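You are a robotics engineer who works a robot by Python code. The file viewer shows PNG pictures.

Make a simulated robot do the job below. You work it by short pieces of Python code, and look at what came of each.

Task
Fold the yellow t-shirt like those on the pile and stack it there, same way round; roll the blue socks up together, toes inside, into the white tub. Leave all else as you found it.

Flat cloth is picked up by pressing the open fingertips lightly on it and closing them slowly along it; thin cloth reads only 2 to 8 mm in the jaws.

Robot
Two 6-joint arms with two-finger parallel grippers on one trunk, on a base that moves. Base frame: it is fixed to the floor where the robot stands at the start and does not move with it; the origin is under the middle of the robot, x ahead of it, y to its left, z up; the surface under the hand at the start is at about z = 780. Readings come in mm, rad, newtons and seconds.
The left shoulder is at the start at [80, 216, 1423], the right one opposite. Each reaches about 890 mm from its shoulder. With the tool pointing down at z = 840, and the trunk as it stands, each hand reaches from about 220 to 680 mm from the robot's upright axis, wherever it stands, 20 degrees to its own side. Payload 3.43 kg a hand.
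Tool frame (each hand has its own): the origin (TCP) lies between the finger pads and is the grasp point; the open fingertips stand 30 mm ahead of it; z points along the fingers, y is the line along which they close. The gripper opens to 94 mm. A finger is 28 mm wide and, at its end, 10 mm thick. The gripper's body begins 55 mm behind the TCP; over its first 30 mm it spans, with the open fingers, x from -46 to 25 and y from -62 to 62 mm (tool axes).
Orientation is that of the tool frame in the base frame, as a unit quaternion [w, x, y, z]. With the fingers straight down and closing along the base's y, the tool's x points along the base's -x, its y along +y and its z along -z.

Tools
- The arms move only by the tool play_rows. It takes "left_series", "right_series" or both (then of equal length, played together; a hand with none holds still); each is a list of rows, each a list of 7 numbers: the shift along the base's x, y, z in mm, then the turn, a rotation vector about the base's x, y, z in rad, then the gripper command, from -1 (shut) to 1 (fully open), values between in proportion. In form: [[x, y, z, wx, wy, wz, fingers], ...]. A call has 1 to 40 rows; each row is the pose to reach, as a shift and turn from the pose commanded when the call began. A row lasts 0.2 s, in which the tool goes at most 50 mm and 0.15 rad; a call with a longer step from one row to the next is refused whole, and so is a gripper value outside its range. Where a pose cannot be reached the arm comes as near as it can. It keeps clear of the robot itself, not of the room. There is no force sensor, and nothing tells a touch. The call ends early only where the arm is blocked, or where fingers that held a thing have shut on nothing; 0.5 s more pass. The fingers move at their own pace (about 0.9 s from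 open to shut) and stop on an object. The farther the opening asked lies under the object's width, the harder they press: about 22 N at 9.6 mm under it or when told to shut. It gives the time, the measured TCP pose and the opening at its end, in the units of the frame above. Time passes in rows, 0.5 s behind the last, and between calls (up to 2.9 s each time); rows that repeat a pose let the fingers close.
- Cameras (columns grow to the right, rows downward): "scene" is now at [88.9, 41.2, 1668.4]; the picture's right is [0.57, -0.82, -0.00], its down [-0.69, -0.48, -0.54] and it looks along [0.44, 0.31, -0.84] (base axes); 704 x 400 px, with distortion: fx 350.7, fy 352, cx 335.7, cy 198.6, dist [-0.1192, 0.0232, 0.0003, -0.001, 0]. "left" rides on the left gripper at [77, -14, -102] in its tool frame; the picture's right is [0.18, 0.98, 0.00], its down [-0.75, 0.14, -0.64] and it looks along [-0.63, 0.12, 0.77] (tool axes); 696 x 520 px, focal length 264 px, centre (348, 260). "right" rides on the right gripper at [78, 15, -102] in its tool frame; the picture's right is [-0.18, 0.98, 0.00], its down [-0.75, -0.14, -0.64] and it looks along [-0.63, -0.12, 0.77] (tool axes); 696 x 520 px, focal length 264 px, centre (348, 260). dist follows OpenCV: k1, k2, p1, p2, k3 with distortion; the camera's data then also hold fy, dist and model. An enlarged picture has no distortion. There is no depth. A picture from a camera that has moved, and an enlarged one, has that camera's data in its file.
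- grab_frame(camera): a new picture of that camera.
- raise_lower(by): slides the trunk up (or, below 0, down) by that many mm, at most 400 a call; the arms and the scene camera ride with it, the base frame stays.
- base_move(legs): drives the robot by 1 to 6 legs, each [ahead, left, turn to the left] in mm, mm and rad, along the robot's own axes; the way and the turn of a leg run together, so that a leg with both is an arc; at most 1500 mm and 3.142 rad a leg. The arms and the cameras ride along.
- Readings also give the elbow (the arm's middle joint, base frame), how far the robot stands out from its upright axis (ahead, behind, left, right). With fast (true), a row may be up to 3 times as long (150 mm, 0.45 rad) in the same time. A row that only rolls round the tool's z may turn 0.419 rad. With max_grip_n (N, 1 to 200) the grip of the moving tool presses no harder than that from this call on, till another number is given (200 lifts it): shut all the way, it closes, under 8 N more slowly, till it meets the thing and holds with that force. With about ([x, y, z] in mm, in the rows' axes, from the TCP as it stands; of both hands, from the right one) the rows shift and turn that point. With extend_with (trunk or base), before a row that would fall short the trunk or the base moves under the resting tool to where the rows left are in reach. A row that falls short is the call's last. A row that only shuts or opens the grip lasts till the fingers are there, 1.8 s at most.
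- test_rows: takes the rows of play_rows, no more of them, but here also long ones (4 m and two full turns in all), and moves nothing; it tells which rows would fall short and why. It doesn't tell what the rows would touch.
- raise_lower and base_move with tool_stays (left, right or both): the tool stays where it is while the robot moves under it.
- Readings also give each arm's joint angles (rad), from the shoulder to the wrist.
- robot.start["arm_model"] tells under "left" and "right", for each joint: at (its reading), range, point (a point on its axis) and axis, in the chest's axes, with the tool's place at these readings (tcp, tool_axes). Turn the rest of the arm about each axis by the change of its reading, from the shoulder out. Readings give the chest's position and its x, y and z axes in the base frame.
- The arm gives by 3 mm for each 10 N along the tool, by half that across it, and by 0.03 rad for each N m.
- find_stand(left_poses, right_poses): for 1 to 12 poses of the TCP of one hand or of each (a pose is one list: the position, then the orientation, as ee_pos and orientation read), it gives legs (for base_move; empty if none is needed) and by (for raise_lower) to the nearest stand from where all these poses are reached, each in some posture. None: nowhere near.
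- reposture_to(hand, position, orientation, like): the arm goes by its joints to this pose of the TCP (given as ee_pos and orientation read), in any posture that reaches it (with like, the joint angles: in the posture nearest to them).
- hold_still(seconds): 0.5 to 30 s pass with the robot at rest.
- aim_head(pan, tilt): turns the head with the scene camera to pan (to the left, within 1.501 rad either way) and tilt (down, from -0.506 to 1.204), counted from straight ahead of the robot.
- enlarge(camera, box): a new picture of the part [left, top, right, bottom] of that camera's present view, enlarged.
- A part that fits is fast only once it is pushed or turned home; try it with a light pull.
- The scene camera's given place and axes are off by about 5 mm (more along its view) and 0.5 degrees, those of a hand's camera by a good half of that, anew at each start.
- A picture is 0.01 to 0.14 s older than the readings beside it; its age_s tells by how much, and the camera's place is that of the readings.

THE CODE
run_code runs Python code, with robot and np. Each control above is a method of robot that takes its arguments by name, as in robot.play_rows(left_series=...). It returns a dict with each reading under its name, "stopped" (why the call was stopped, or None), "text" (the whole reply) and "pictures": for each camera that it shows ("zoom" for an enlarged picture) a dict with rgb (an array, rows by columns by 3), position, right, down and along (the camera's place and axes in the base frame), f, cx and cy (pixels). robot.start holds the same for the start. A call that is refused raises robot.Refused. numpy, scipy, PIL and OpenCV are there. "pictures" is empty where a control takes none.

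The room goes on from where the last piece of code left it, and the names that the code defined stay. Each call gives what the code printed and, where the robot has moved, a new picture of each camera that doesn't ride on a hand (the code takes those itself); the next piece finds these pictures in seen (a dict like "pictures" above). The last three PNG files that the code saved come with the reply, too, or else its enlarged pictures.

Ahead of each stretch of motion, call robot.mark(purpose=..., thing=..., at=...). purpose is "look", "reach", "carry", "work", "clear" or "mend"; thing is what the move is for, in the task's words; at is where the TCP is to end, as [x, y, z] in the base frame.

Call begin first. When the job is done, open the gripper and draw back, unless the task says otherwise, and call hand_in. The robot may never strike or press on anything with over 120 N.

Request:
begin()

```text
The code runs in /workdir/runs/start0.
time_s: 0.0
left_ee_pos: [489.7, 418.8, 989.7]
left_orientation: [0.002, 0.0, 1.0, 0.002]
left_width: 94.0
left_joint angles: [0.459, 0.333, 0.0, 1.681, -0.002, -2.009, -0.461]
left_elbow: [218.0, 284.0, 1092.0]
right_ee_pos: [530.2, 38.2, 962.0]
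right_orientation: [0.0, 0.0, 1.0, 0.0]
right_width: 94.0
right_joint angles: [-0.513, 0.482, 0.0, 1.358, 0.0, -1.84, 0.513]
right_elbow: [255.0, -117.0, 1119.0]
trunk travel left (down, up): [-754.0, 86.0]
robot x, y, heading: [-0.0, -2.3, -0.003]
stands out: [580.0, 330.0, 480.0, 310.0]
chest position: [0.3, 0.1, 1422.7]
chest axes: [[1.0, 0.0, -0.0002], [0.0, 1.0, -0.0001], [0.0002, 0.0001, 1.0]]
head pan, tilt: [0.611, 1.002]
at 0 s; pictures: scene
```

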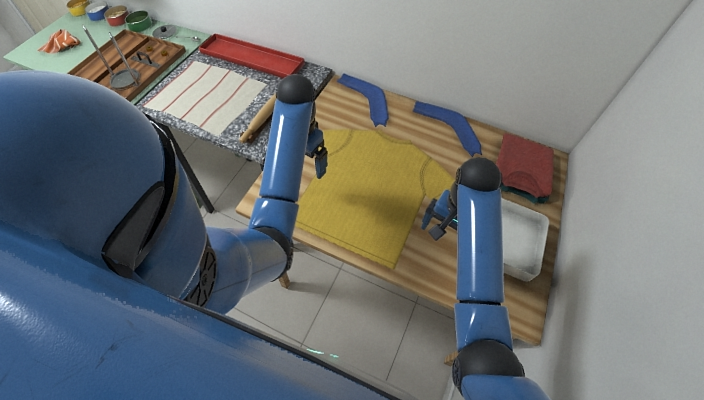

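```python
import cv2, json
from PIL import Image
print(robot.start.keys())
for k,v in robot.start.items():
    if k not in('pictures','text'): print(k,v)
s=robot.start['pictures']['scene']
print({k:v for k,v in s.items() if k!='rgb'})
def save(p,name,scale=1):
    im=Image.fromarray(p['rgb'].astype(np.uint8))
    if scale!=1: im=im.resize((int(im.width*scale),int(im.height*scale)),Image.LANCZOS)
    im.save(name)
L=robot.grab_frame(camera='left')['pictures']['left']
R=robot.grab_frame(camera='right')['pictures']['right']
save(L,'L.png',1.5);save(R,'R.png',1.5);save(s,'S.png',2)
for p in (L,R): print({k:v for k,v in p.items() if k!='rgb'})
```

```text
dict_keys(['stopped', 'text', 'time_s', 'left_ee_pos', 'left_orientation', 'left_width', 'left_joint angles', 'left_elbow', 'right_ee_pos', 'right_orientation', 'right_width', 'right_joint angles', 'right_elbow', 'trunk travel left (down, up)', 'robot x, y, heading', 'stands out', 'chest position', 'chest axes', 'head pan, tilt', 'pictures', 'arm_model'])
stopped None
time_s 0.0
left_ee_pos [489.7, 418.8, 989.7]
left_orientation [0.002, 0.0, 1.0, 0.002]
left_width 94.0
left_joint angles [0.459, 0.333, 0.0, 1.681, -0.002, -2.009, -0.461]
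left_elbow [218.0, 284.0, 1092.0]
right_ee_pos [530.2, 38.2, 962.0]
right_orientation [0.0, 0.0, 1.0, 0.0]
right_width 94.0
right_joint angles [-0.513, 0.482, 0.0, 1.358, 0.0, -1.84, 0.513]
right_elbow [255.0, -117.0, 1119.0]
trunk travel left (down, up) [-754.0, 86.0]
robot x, y, heading [-0.0, -2.3, -0.003]
stands out [580.0, 330.0, 480.0, 310.0]
chest position [0.3, 0.1, 1422.7]
chest axes [[1.0, 0.0, -0.0002], [0.0, 1.0, -0.0001], [0.0002, 0.0001, 1.0]]
head pan, tilt [0.611, 1.002]
arm_model {'left': {'at': [0.45989, 0.33301, 0.0, 1.68058, -0.00157, -2.00975, -0.46059], 'range': [[-1.8675, 1.8675], [-1.15192, 2.16421], [0.0, 0.0], [0.03491, 2.56563], [-2.86234, 2.86234], [-2.00713, 2.00713], [-3.00197, 3.00197]], 'point': [[79.6, 215.5, 102.1], [79.7, 215.5, 0.3], [111.5, 231.3, -102.5], [217.3, 283.6, -330.1], [313.8, 331.4, -320.0], [488.6, 418.0, -227.4], [488.8, 418.2, -297.4]], 'axis': [[-0.0002, -0.0001, 1.0], [0.4438, -0.8961, 0.0], [0.0, 0.0, 0.0], [0.4438, -0.8961, 0.0], [-0.8096, -0.401, -0.4287], [0.4444, -0.8958, -0.0014], [-0.0032, -0.0031, 1.0]], 'slides': [False, False, False, False, False, False, False], 'tcp': [489.2, 418.6, -432.4], 'tool_axes': [[-1.0, 0.0002, -0.0032], [0.0001, 1.0, 0.0031], [0.0032, 0.0031, -1.0]]}, 'right': {'at': [-0.51348, 0.48101, 0.0, 1.35856, 0.0, -1.8394, 0.51365], 'range': [[-1.8675, 1.8675], [-1.15192, 2.16421], [0.0, 0.0], [0.03491, 2.56563], [-2.86234, 2.86234], [-2.00713, 2.00713], [-3.00197, 3.00197]], 'point': [[79.6, -215.8, 102.1], [79.7, -215.8, 0.2], [123.5, -191.0, -96.2], [254.4, -117.2, -303.9], [348.3, -64.3, -312.6], [529.6, 38.0, -255.2], [529.6, 38.0, -325.2]], 'axis': [[0.0002, 0.0001, -1.0], [0.4913, -0.871, 0.0], [0.0, 0.0, 0.0], [0.4913, -0.871, 0.0], [0.8397, 0.4736, 0.2658], [0.4913, -0.871, 0.0],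 [0.0004, 0.0002, -1.0]], 'slides': [False, False, False, False, False, False, False], 'tcp': [529.7, 38.0, -460.2], 'tool_axes': [[-1.0, 0.0001, -0.0004], [0.0001, 1.0, 0.0002], [0.0004, 0.0002, -1.0]]}}
{'position': array([  88.9,   41.2, 1668.4]), 'right': array([ 5.734e-01, -8.193e-01, -1.000e-04]), 'down': array([-0.6904, -0.4832, -0.5384]), 'along': array([ 0.441 ,  0.3087, -0.8427]), 'f': 350.7, 'cx': 335.7, 'cy': 198.6, 'fy': 352.0, 'dist': array([-0.1192,  0.0232,  0.0003, -0.001 ,  0.    ]), 'model': 'radial', 'age_s': 0.03}
{'position': array([ 412.1,  403.9, 1091.5]), 'right': array([-0.1858,  0.9826,  0.0029]), 'down': array([0.7526, 0.1405, 0.6433]), 'along': array([ 0.6318,  0.1216, -0.7656]), 'f': 264.2, 'cx': 348.0, 'cy': 260.0, 'age_s': 0.044}
{'position': array([ 453.6,   52.9, 1062.8]), 'right': array([ 1.823e-01,  9.833e-01, -3.000e-04]), 'down': array([ 0.7549, -0.1398,  0.6408]), 'along': array([ 0.63  , -0.117 , -0.7677]), 'f': 264.2, 'cx': 348.0, 'cy': 260.0, 'age_s': 0.055}
at 0 s; pictures: L.png, R.png, S.png
```

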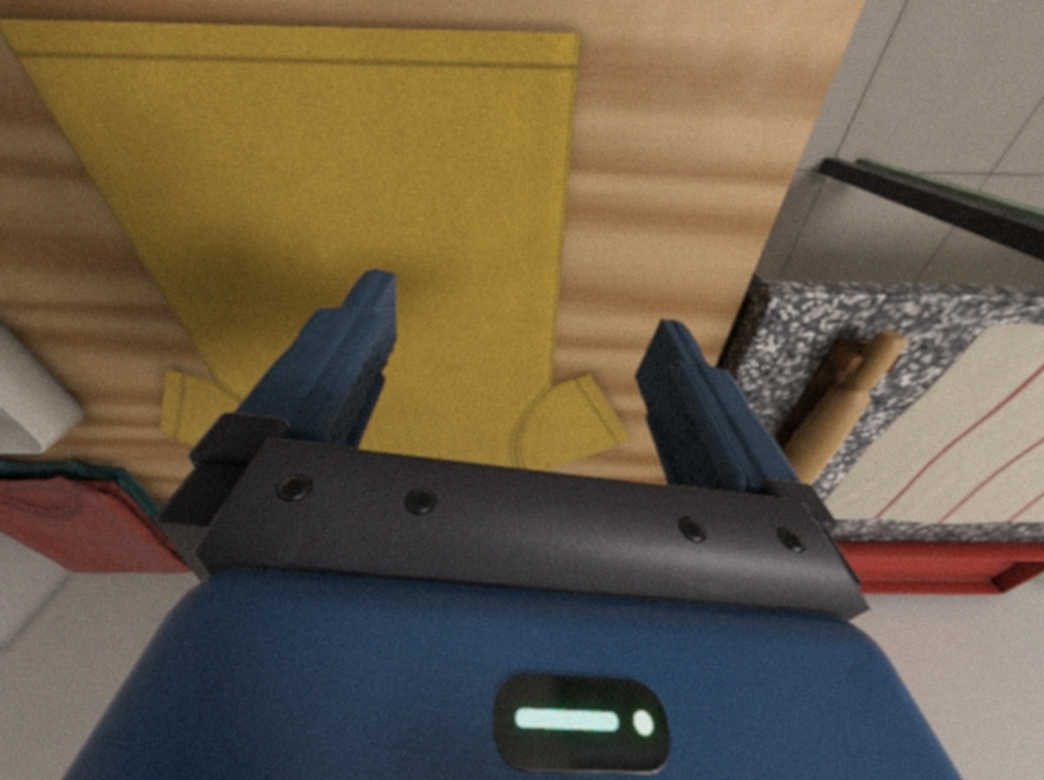

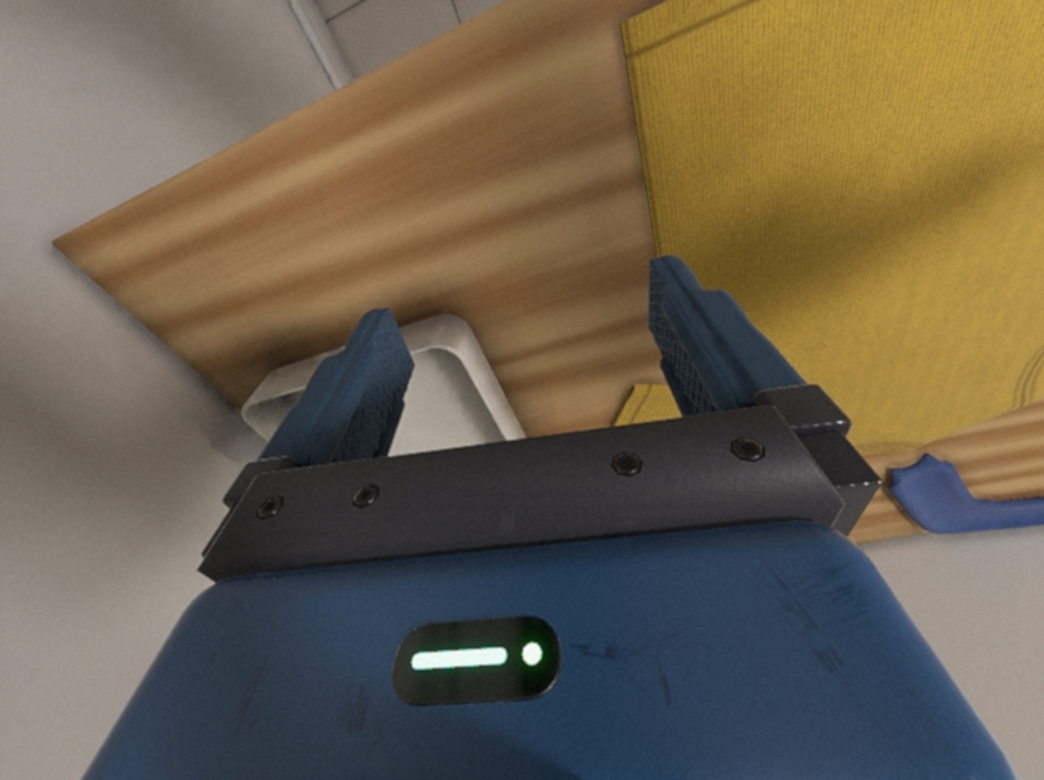

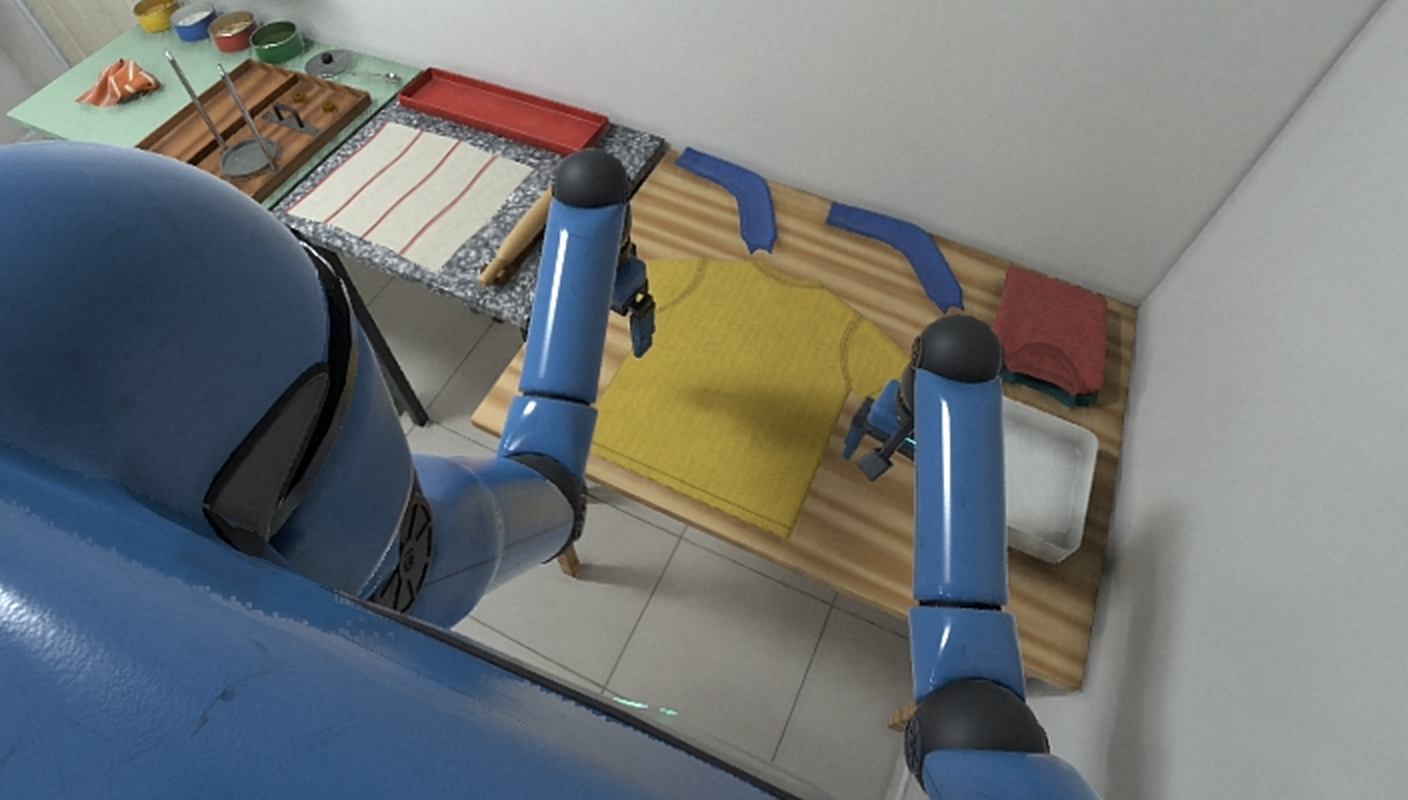

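```python
def proj(p,P):
    P=np.asarray(P,float); d=P-np.asarray(p['position'])
    R=np.array([p['right'],p['down'],p['along']],float)
    c=d@R.T
    z=c[...,2]; x=c[...,0]/z; y=c[...,1]/z
    if p.get('dist') is not None:
        k1,k2,p1,p2,k3=p['dist']; r2=x*x+y*y
        rad=1+k1*r2+k2*r2**2+k3*r2**3
        x,y=x*rad+2*p1*x*y+p2*(r2+2*x*x), y*rad+p1*(r2+2*y*y)+2*p2*x*y
    u=p['f']*x+p['cx']; v=p.get('fy',p['f'])*y+p['cy']
    u=np.where(z>0,u,-1e4)
    return np.stack([u,v],-1)
def ray(p,u,v):
    x=(u-p['cx'])/p['f']; y=(v-p['cy'])/p.get('fy',p['f'])
    if p.get('dist') is not None:
        K=np.array([[p['f'],0,p['cx']],[0,p.get('fy',p['f']),p['cy']],[0,0,1]])
        x,y=cv2.undistortPointsIter(np.array([[[u,v]]],float),K,np.array(p['dist'],float),None,None,(3,100,1e-9))[0,0]
    d=x*np.asarray(p['right'])+y*np.asarray(p['down'])+np.asarray(p['along'])
    return d/np.linalg.norm(d)
def hit(p,u,v,z=780):
    d=ray(p,u,v); o=np.asarray(p['position']); return o+d*(z-o[2])/d[2]
def tri(obs):
    A=np.zeros((3,3));b=np.zeros(3)
    for p,u,v in obs:
        d=ray(p,u,v);M=np.eye(3)-np.outer(d,d);A+=M;b+=M@np.asarray(p['position'])
    X=np.linalg.solve(A,b)
    return X,[ (proj(p,X)-[u,v]).round(1) for p,u,v in obs]
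def top(p,name,x0=250,x1=1150,y0=-500,y1=800,z=780,s=1.0,grid=50,pts=None):
    W=int((y1-y0)*s);H=int((x1-x0)*s)
    yy=y1-np.arange(W)/s; xx=x1-np.arange(H)/s
    Y,X=np.meshgrid(yy,xx)
    uv=proj(p,np.stack([X,Y,np.full_like(X,z)],-1)).astype(np.float32)
    im=cv2.remap(np.ascontiguousarray(p['rgb'].astype(np.uint8)),uv[...,0],uv[...,1],cv2.INTER_CUBIC)
    raw=im.copy()
    if grid:
        ov=im.copy()
        for x in range(int(np.ceil(x0/grid)*grid),int(x1)+1,grid):
            r=int(round((x1-x)*s)); cv2.line(ov,(0,r),(W,r),(255,255,255),1)
        for y in range(int(np.ceil(y0/grid)*grid),int(y1)+1,grid):
            c=int(round((y1-y)*s)); cv2.line(ov,(c,0),(c,H),(255,255,255),1)
        im=cv2.addWeighted(ov,.3,im,.7,0)
        for x in range(int(np.ceil(x0/grid)*grid),int(x1)+1,grid):
            r=int(round((x1-x)*s)); cv2.putText(im,str(x),(2,r-2),0,.4,(0,255,255),1)
        for y in range(int(np.ceil(y0/grid)*grid),int(y1)+1,grid):
            c=int(round((y1-y)*s)); cv2.putText(im,str(y),(c+2,12),0,.4,(0,255,255),1)
    if pts is not None:
        for q in pts: cv2.circle(im,(int(round((y1-q[1])*s)),int(round((x1-q[0])*s))),3,(255,0,255),-1)
    if name: Image.fromarray(im).save(name)
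    return raw
def zoom(cam,box):
    return robot.enlarge(camera=cam,box=box)['pictures']['zoom']
S0=robot.grab_frame(camera='scene')['pictures']['scene']
Zp=zoom('scene',[470,120,590,220]); save(Zp,'Zp.png')
Zs=zoom('scene',[330,60,500,170]); save(Zs,'Zs.png')
print(Zp['rgb'].shape,{k:v for k,v in Zp.items() if k!='rgb'})
top(S0,'T.png')
```

```text
(397, 704, 3) {'position': array([  88.9,   41.2, 1668.4]), 'right': array([ 5.734e-01, -8.193e-01, -1.000e-04]), 'down': array([-0.6904, -0.4832, -0.5384]), 'along': array([ 0.441 ,  0.3087, -0.8427]), 'f': 1299.0, 'cx': -409.1, 'cy': 312.6, 'age_s': 0.03}
at 0 s; pictures: Zp.png, Zs.png, T.png
```

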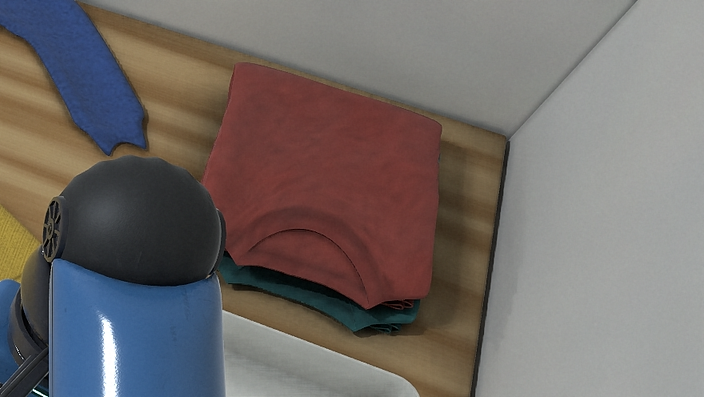

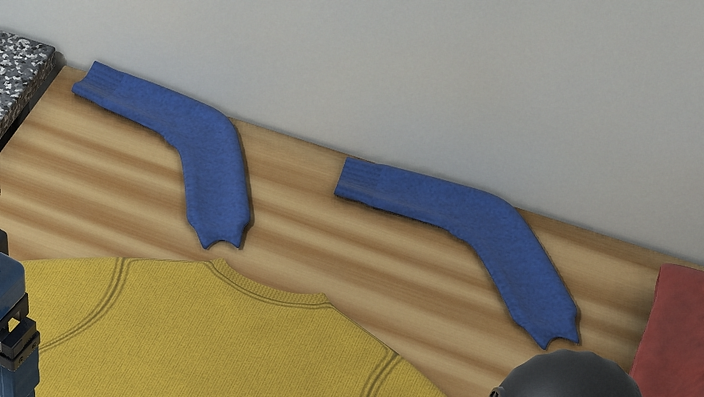

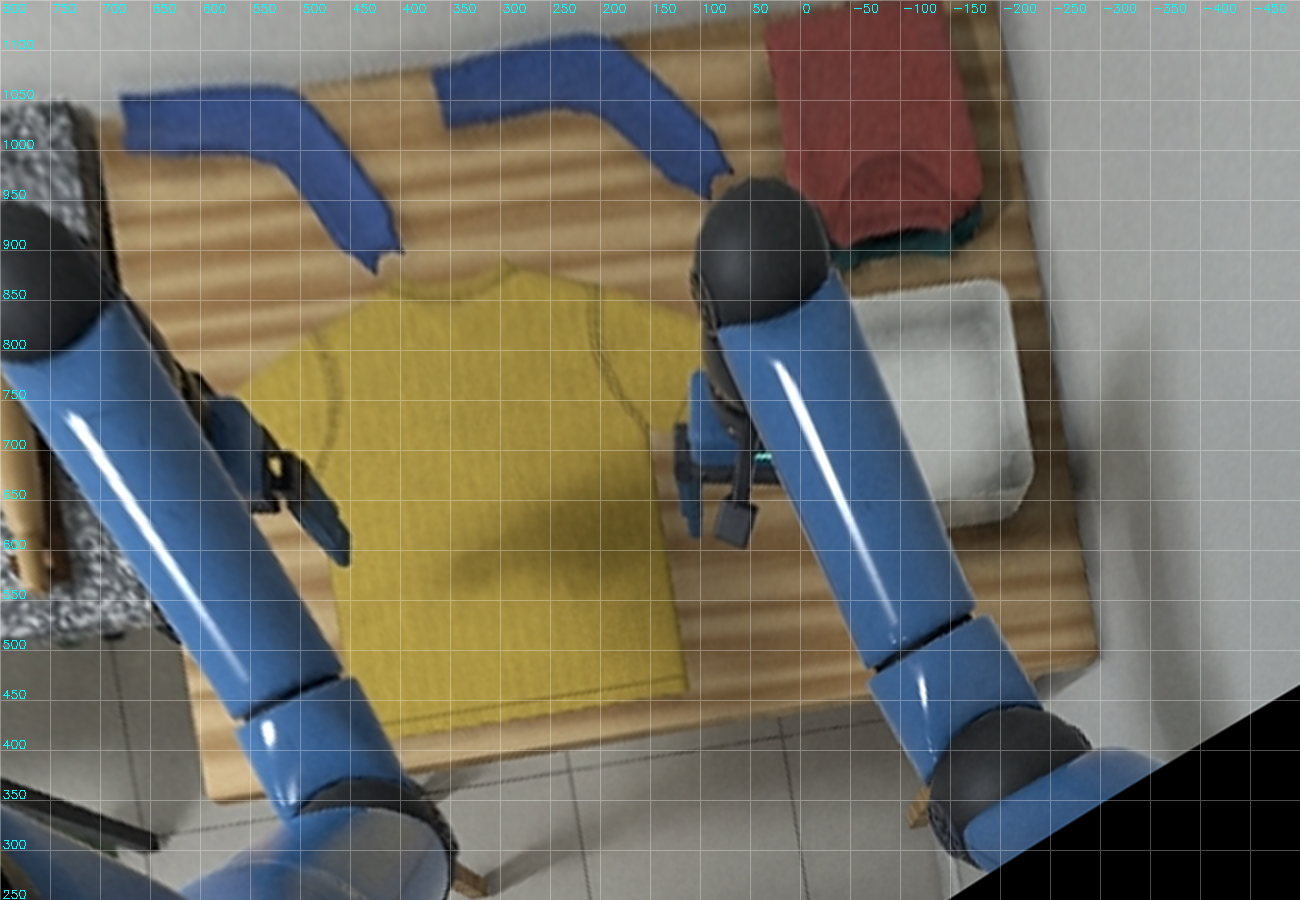

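```python
Z1=zoom('scene',[490,160,570,210]); save(Z1,'Z1.png',2)
Z2=zoom('scene',[405,90,495,165]); save(Z2,'Z2.png',2)
Z3=zoom('scene',[310,110,470,200]); save(Z3,'Z3.png',2)
print(Z1['f'],Z2['f'],Z3['f'])
```

```text
2634.5 1766.2 1506.4
at 0 s; pictures: Z1.png, Z2.png, Z3.png
```

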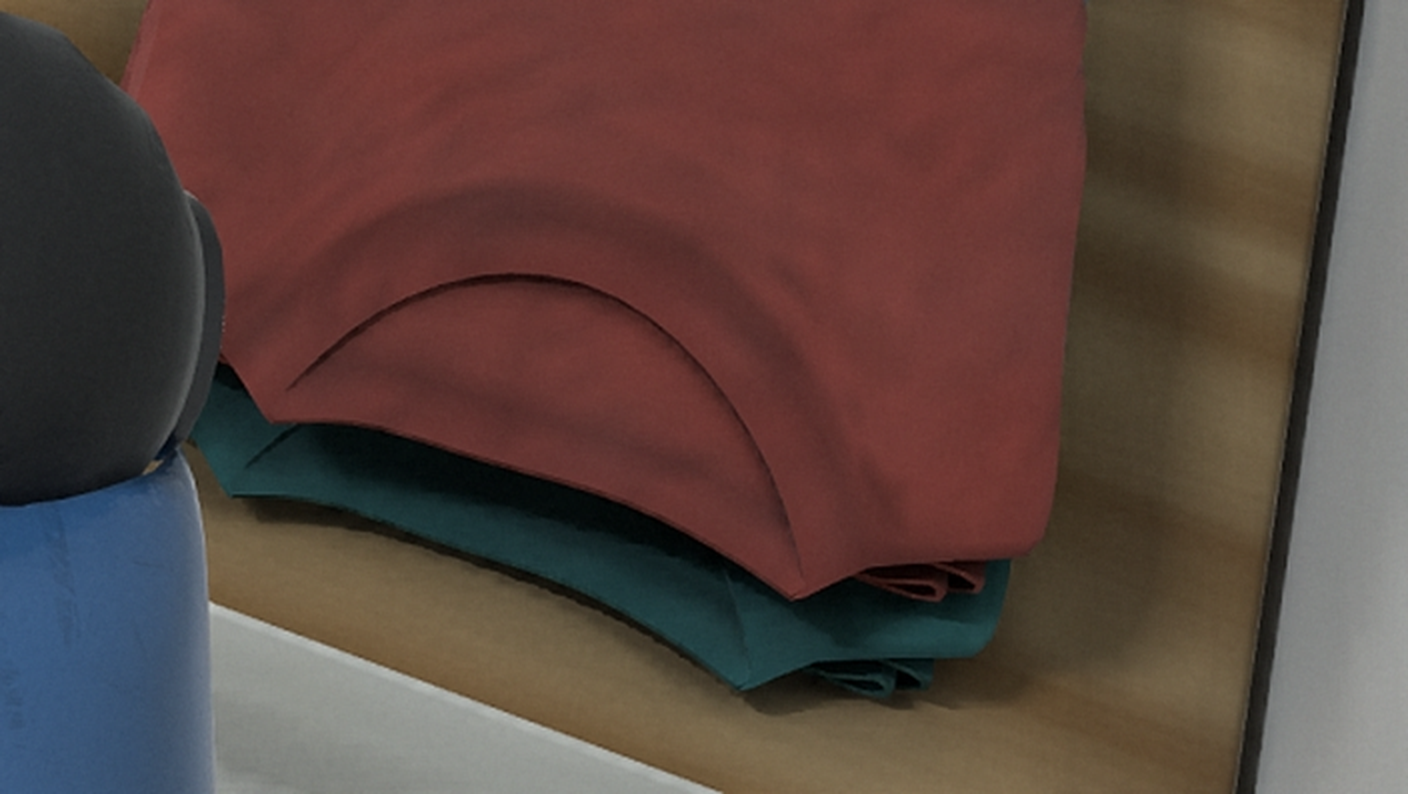

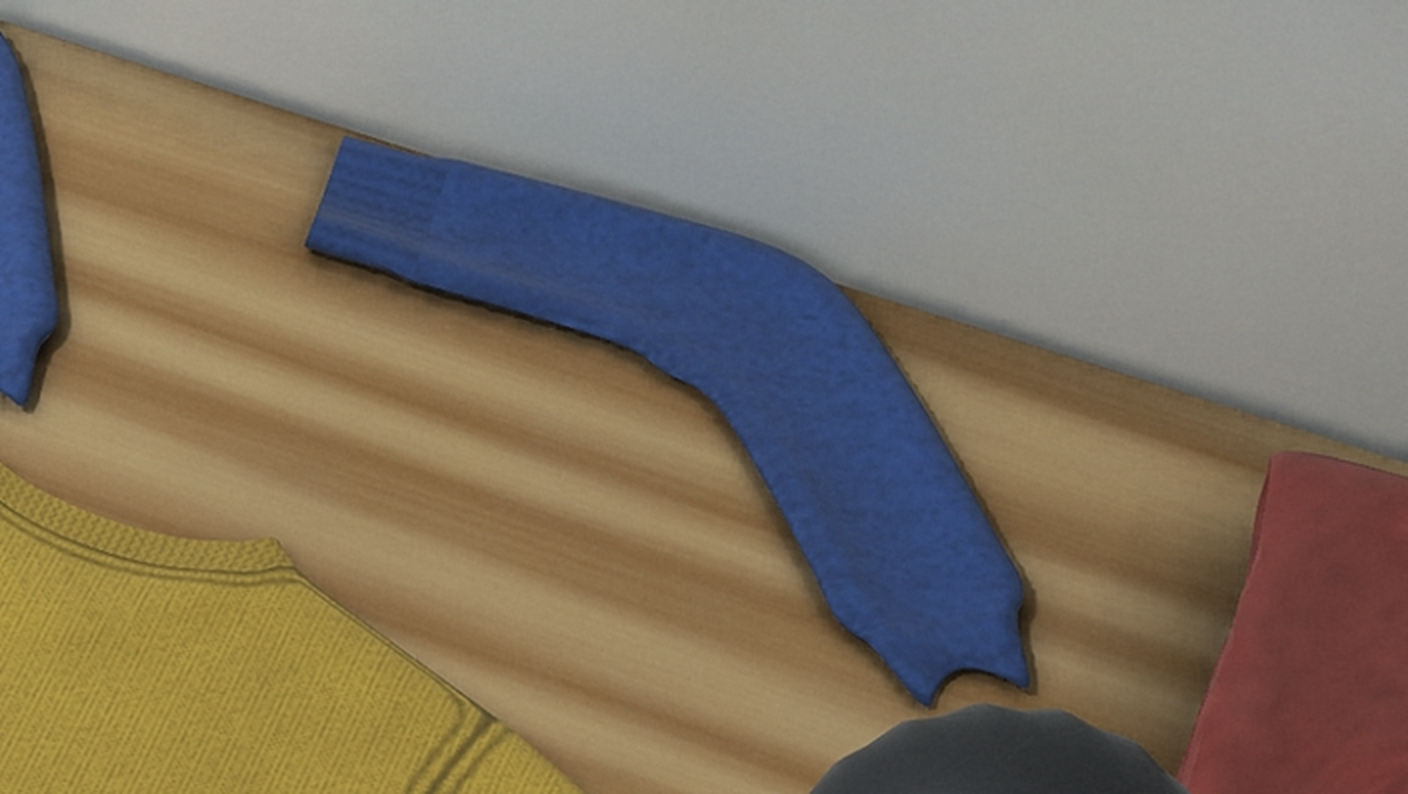

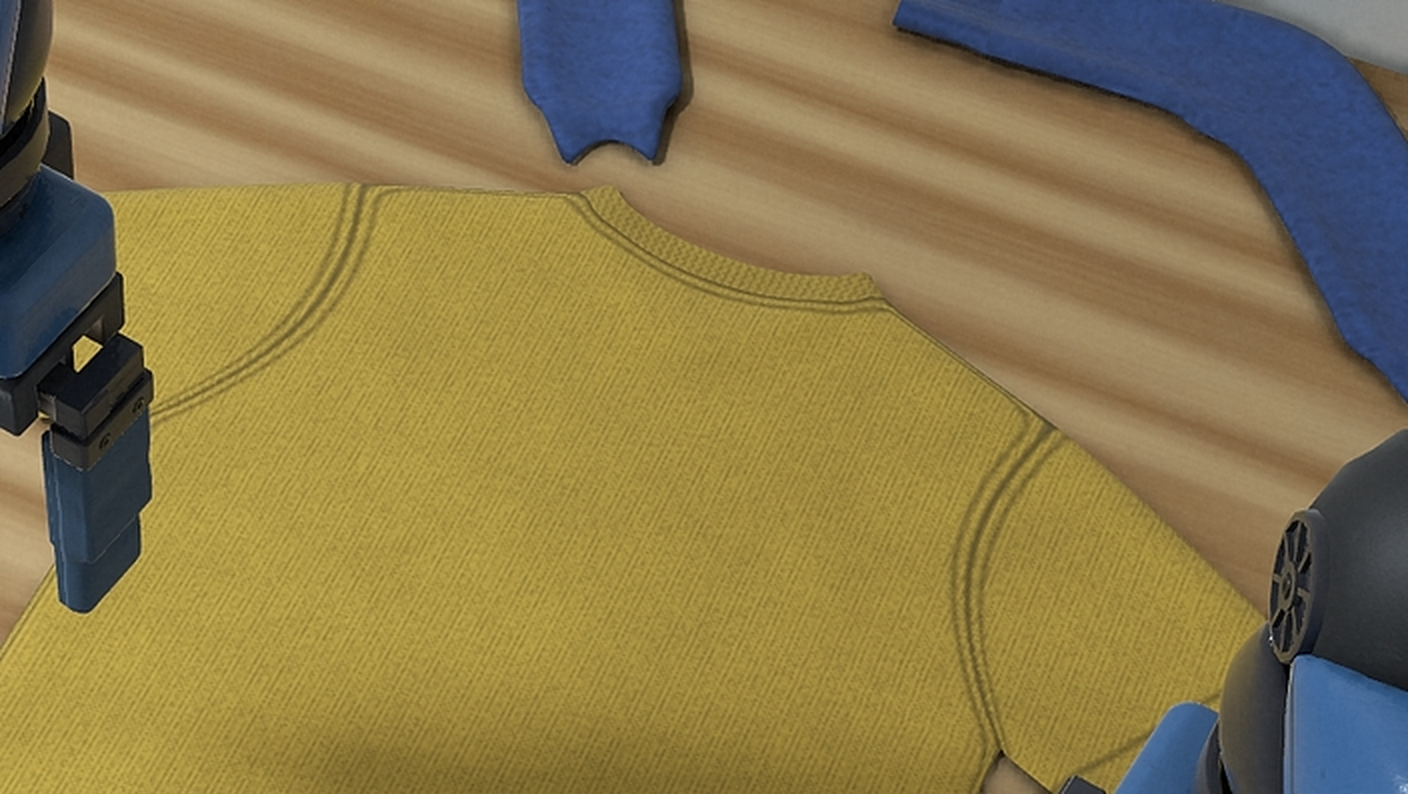

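```python
Z4=zoom('scene',[370,240,420,285]); save(Z4,'Z4.png',1)
ZR=zoom('right',[380,0,460,60]); save(ZR,'ZR.png',1)
a=top(L,None,x0=350,x1=950,y0=-50,y1=700,s=1,grid=0)
b=top(R,None,x0=350,x1=950,y0=-50,y1=700,s=1,grid=0)
top(L,'TL.png',x0=350,x1=1150,y0=-250,y1=700,s=1.3)
print(tri([(S0,789/2,538/2),(R,622/1.5,24/1.5)]))
print(tri([(L,168/1.5,371/1.5),(R,635/1.5,384/1.5)]))
for n,(u,v) in dict(hemL=(578,34),slLlow=(590,375),slLtop=(627,438),pitL=(553,387),slRlow=(168,371),slRtop=(162,432)).items(): print(n,hit(L,u/1.5,v/1.5,782).round(1))
for n,(u,v) in dict(neckL=(613,186),neckR=(868,273),shL=(365,184),shR=(1045,422),pitR=(1002,752),neckM=(740,262)).items(): print(n,hit(Z3,u/2,v/2,782).round(1))
```

```text
(array([450.1965393 , 104.78786955, 804.53947105]), [array([0.7, 0.8]), array([3.5, 0.3])])
(array([699.21915847, 112.99506767, 784.32802633]), [array([ 0.3, -2.9]), array([0.6, 3. ])])
hemL [395.8 434.8 782. ]
slLlow [636.1 515.6 782. ]
slLtop [715.7 583.7 782. ]
pitL [657.8 483.2 782. ]
slRlow [707.1 108.4 782. ]
slRtop [801.3  69.6 782. ]
neckL [873.  399.4 782. ]
neckR [890.5 293.8 782. ]
shL [817.1 481.2 782. ]
shR [862.5 203.2 782. ]
pitR [719.4 148.2 782. ]
neckM [866.8 337.7 782. ]
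at 0 s; pictures: Z4.png, ZR.png, TL.png
```

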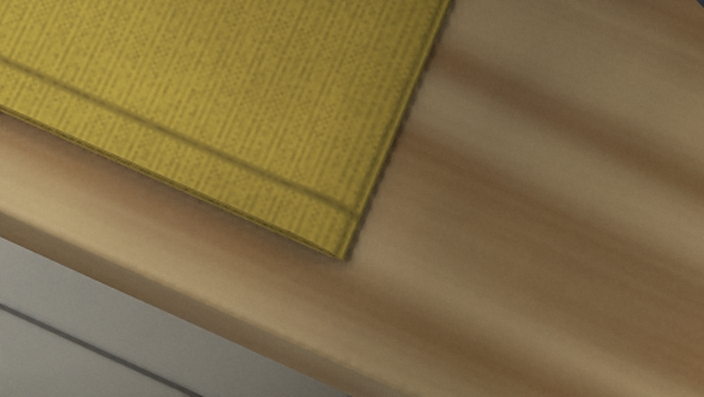

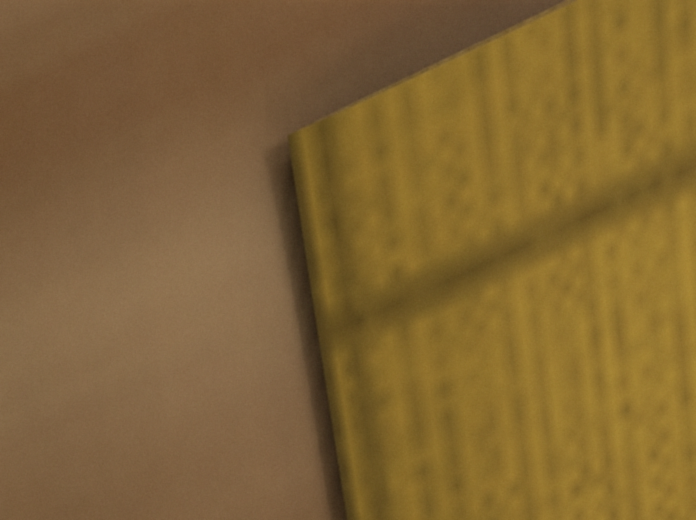

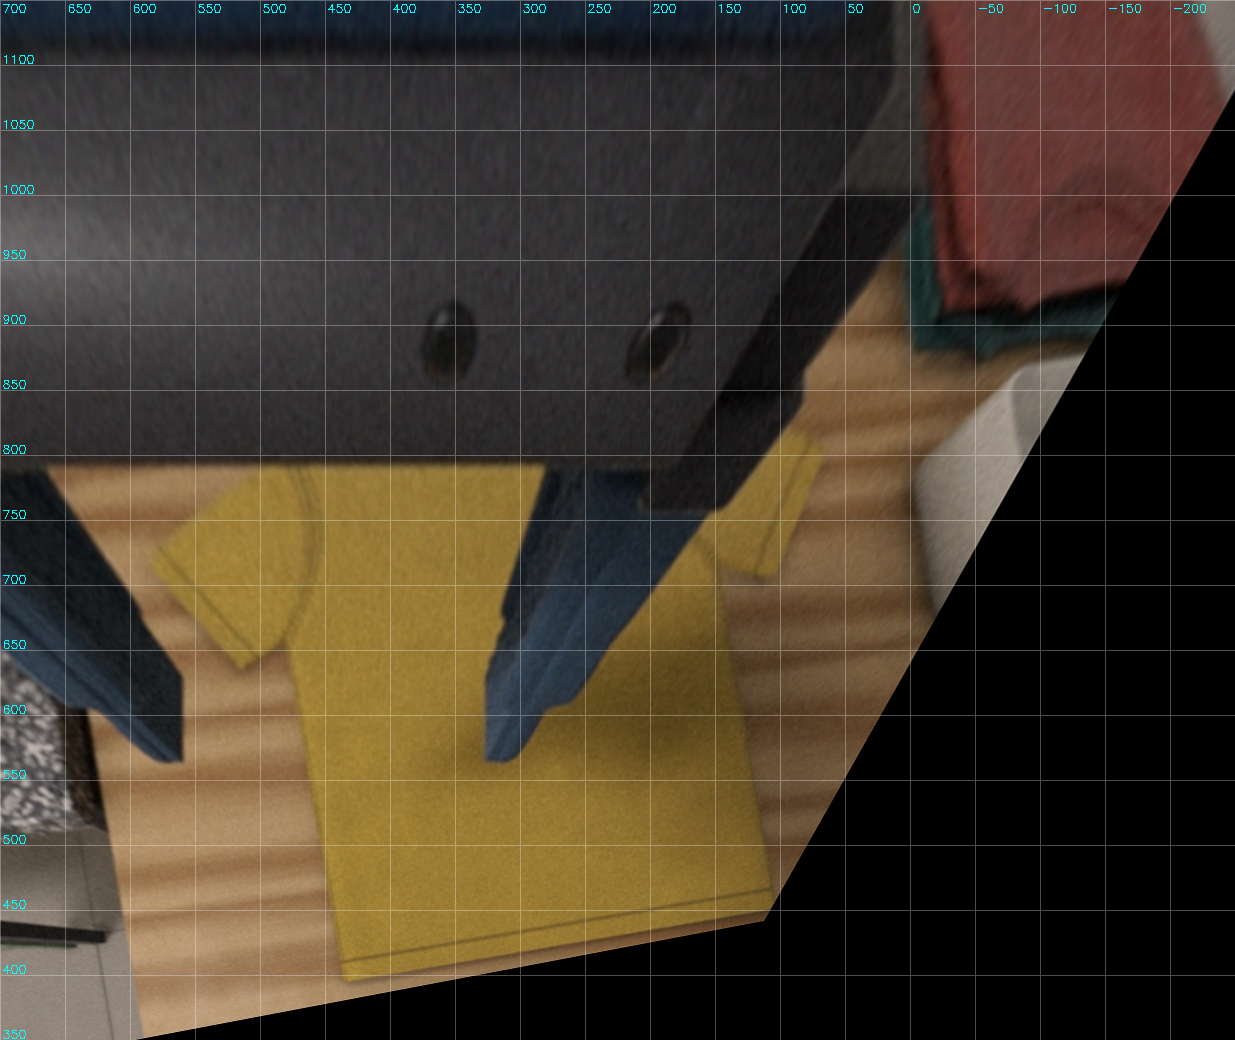

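```python
for uv in [(460,632),(530,662),(610,697),(700,745),(785,797)]:
    print(uv,[hit(S0,uv[0]/2,uv[1]/2,z).round(0)[:2] for z in (1450,780,300,0)])
print('legs',hit(S0,570/2,574/2,0).round(),hit(S0,897/2,724/2,0).round())
top(S0,'T.png',x0=0,x1=600,y0=-400,y1=600,s=1)
ZL=zoom('left',[0,290,150,400]); save(ZL,'ZL.png',1.5)
Z5=zoom('scene',[480,125,570,215]); save(Z5,'Z5.png',2)
```

```text
(460, 632) [array([ 95., 126.]), array([114., 384.]), array([127., 570.]), array([135., 685.])]
(530, 662) [array([101., 102.]), array([138., 288.]), array([164., 421.]), array([181., 505.])]
(610, 697) [array([107.,  76.]), array([162., 183.]), array([202., 259.]), array([227., 307.])]
(700, 745) [array([111.,  47.]), array([180.,  64.]), array([229.,  76.]), array([259.,  83.])]
(785, 797) [array([113.,  19.]), array([188., -48.]), array([241., -96.]), array([ 274., -126.])]
legs [400. 562.   0.] [ 542. -260.    0.]
at 0 s; pictures: T.png, ZL.png, Z5.png
```

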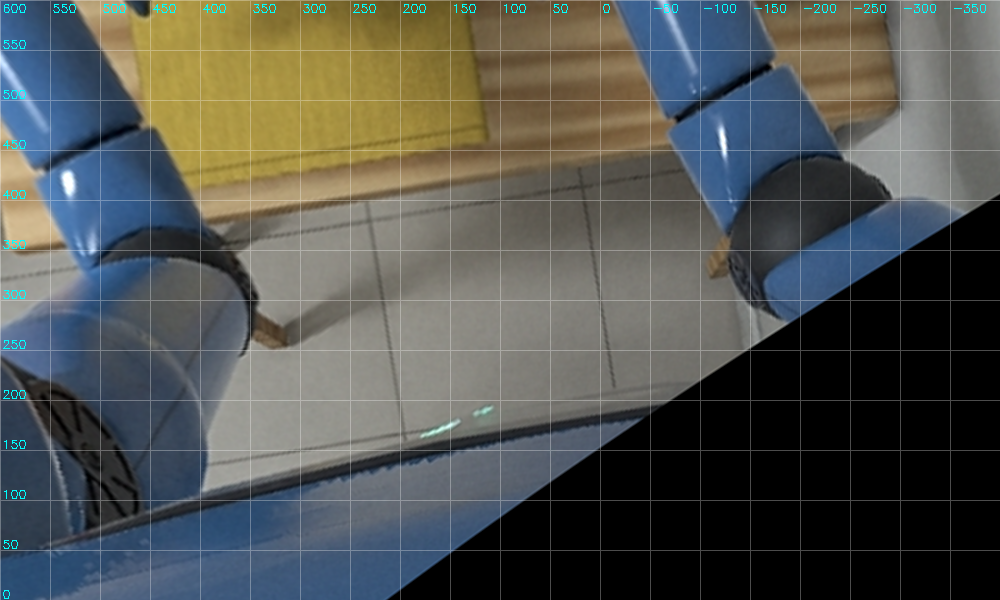

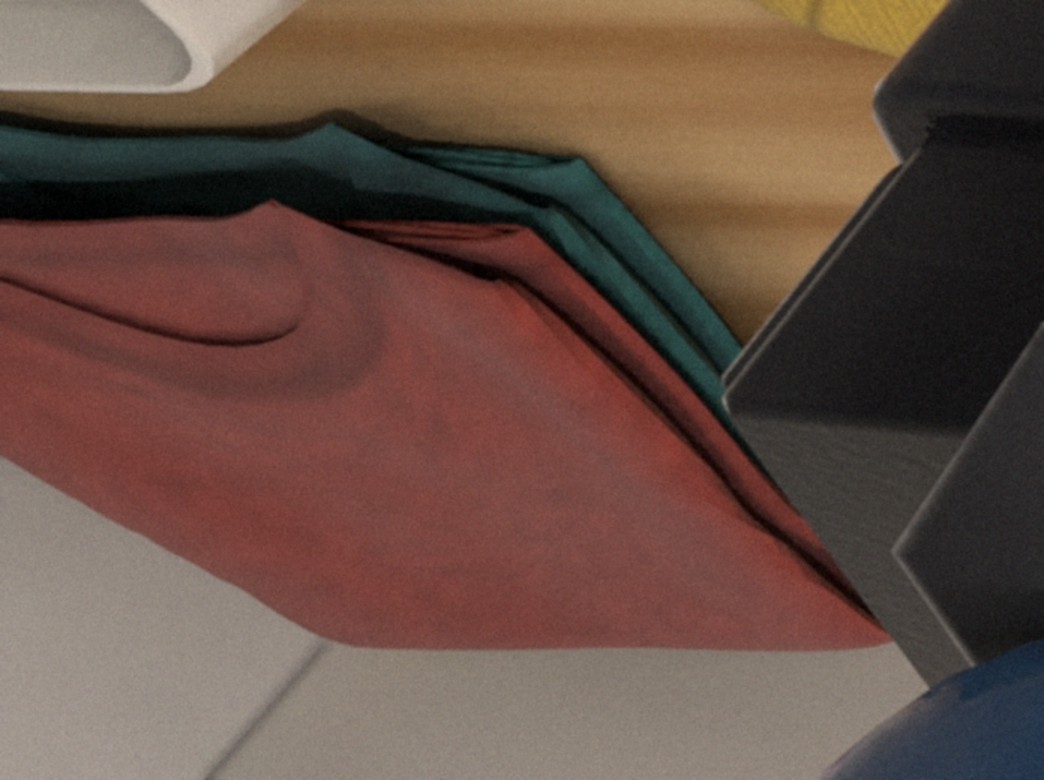

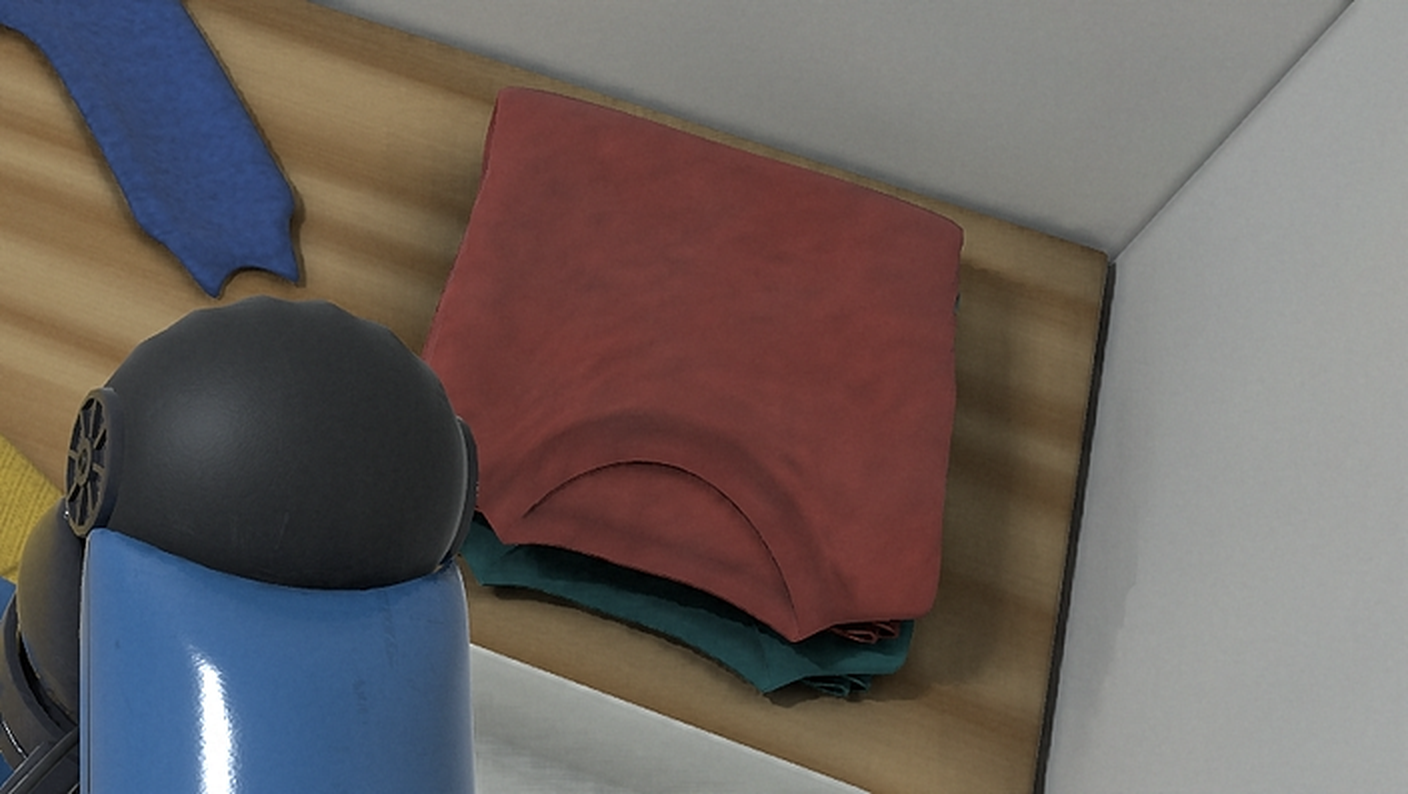

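```python
Z6=zoom('scene',[220,290,440,400]); save(Z6,'Z6.png',2)
print('red neckL',tri([(ZL,273/1.5,200/1.5),(Z5,503/2,545/2)]))
print('teal neckL',tri([(ZL,332/1.5,123/1.5),(Z5,484/2,586/2)]))
print('red farL',tri([(ZL,888/1.5,640/1.5),(Z5,503/2,90/2)]))
print('red farR',tri([(ZL,345/1.5,643/1.5),(Z5,962/2,232/2)]))
for z in (815,820,825):
  print(z,[hit(Z5,u/2,v/2,z).round(0)[:2] for u,v in [(503,545),(797,640),(932,610),(962,232),(503,90)]])
print('table far right corner',hit(Z5,1108/2,255/2,780))
```

```text
red neckL (array([870.05978035, -44.37258003, 809.35165418]), [array([1.3, 4.7]), array([-0.3,  2.7])])
teal neckL (array([868.01815355, -47.30906499, 787.59134798]), [array([1.3, 5.3]), array([-0.5,  3. ])])
red farL (array([1077.2596341 ,   32.9716113 ,  814.84088625]), [array([1.6, 4. ]), array([0.2, 2.8])])
red farR (array([1107.17726106, -135.84883925,  815.27375626]), [array([0.9, 1.9]), array([0.1, 1.6])])
815 [array([867., -43.]), array([ 887., -141.]), array([ 926., -176.]), array([1109., -136.]), array([1080.,   34.])]
820 [array([863., -43.]), array([ 882., -140.]), array([ 922., -175.]), array([1103., -135.]), array([1074.,   34.])]
825 [array([858., -42.]), array([ 877., -139.]), array([ 917., -174.]), array([1097., -133.]), array([1068.,   34.])]
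table far right corner [1171.75444136 -193.48494453  780.        ]
at 0 s; pictures: Z6.png
```

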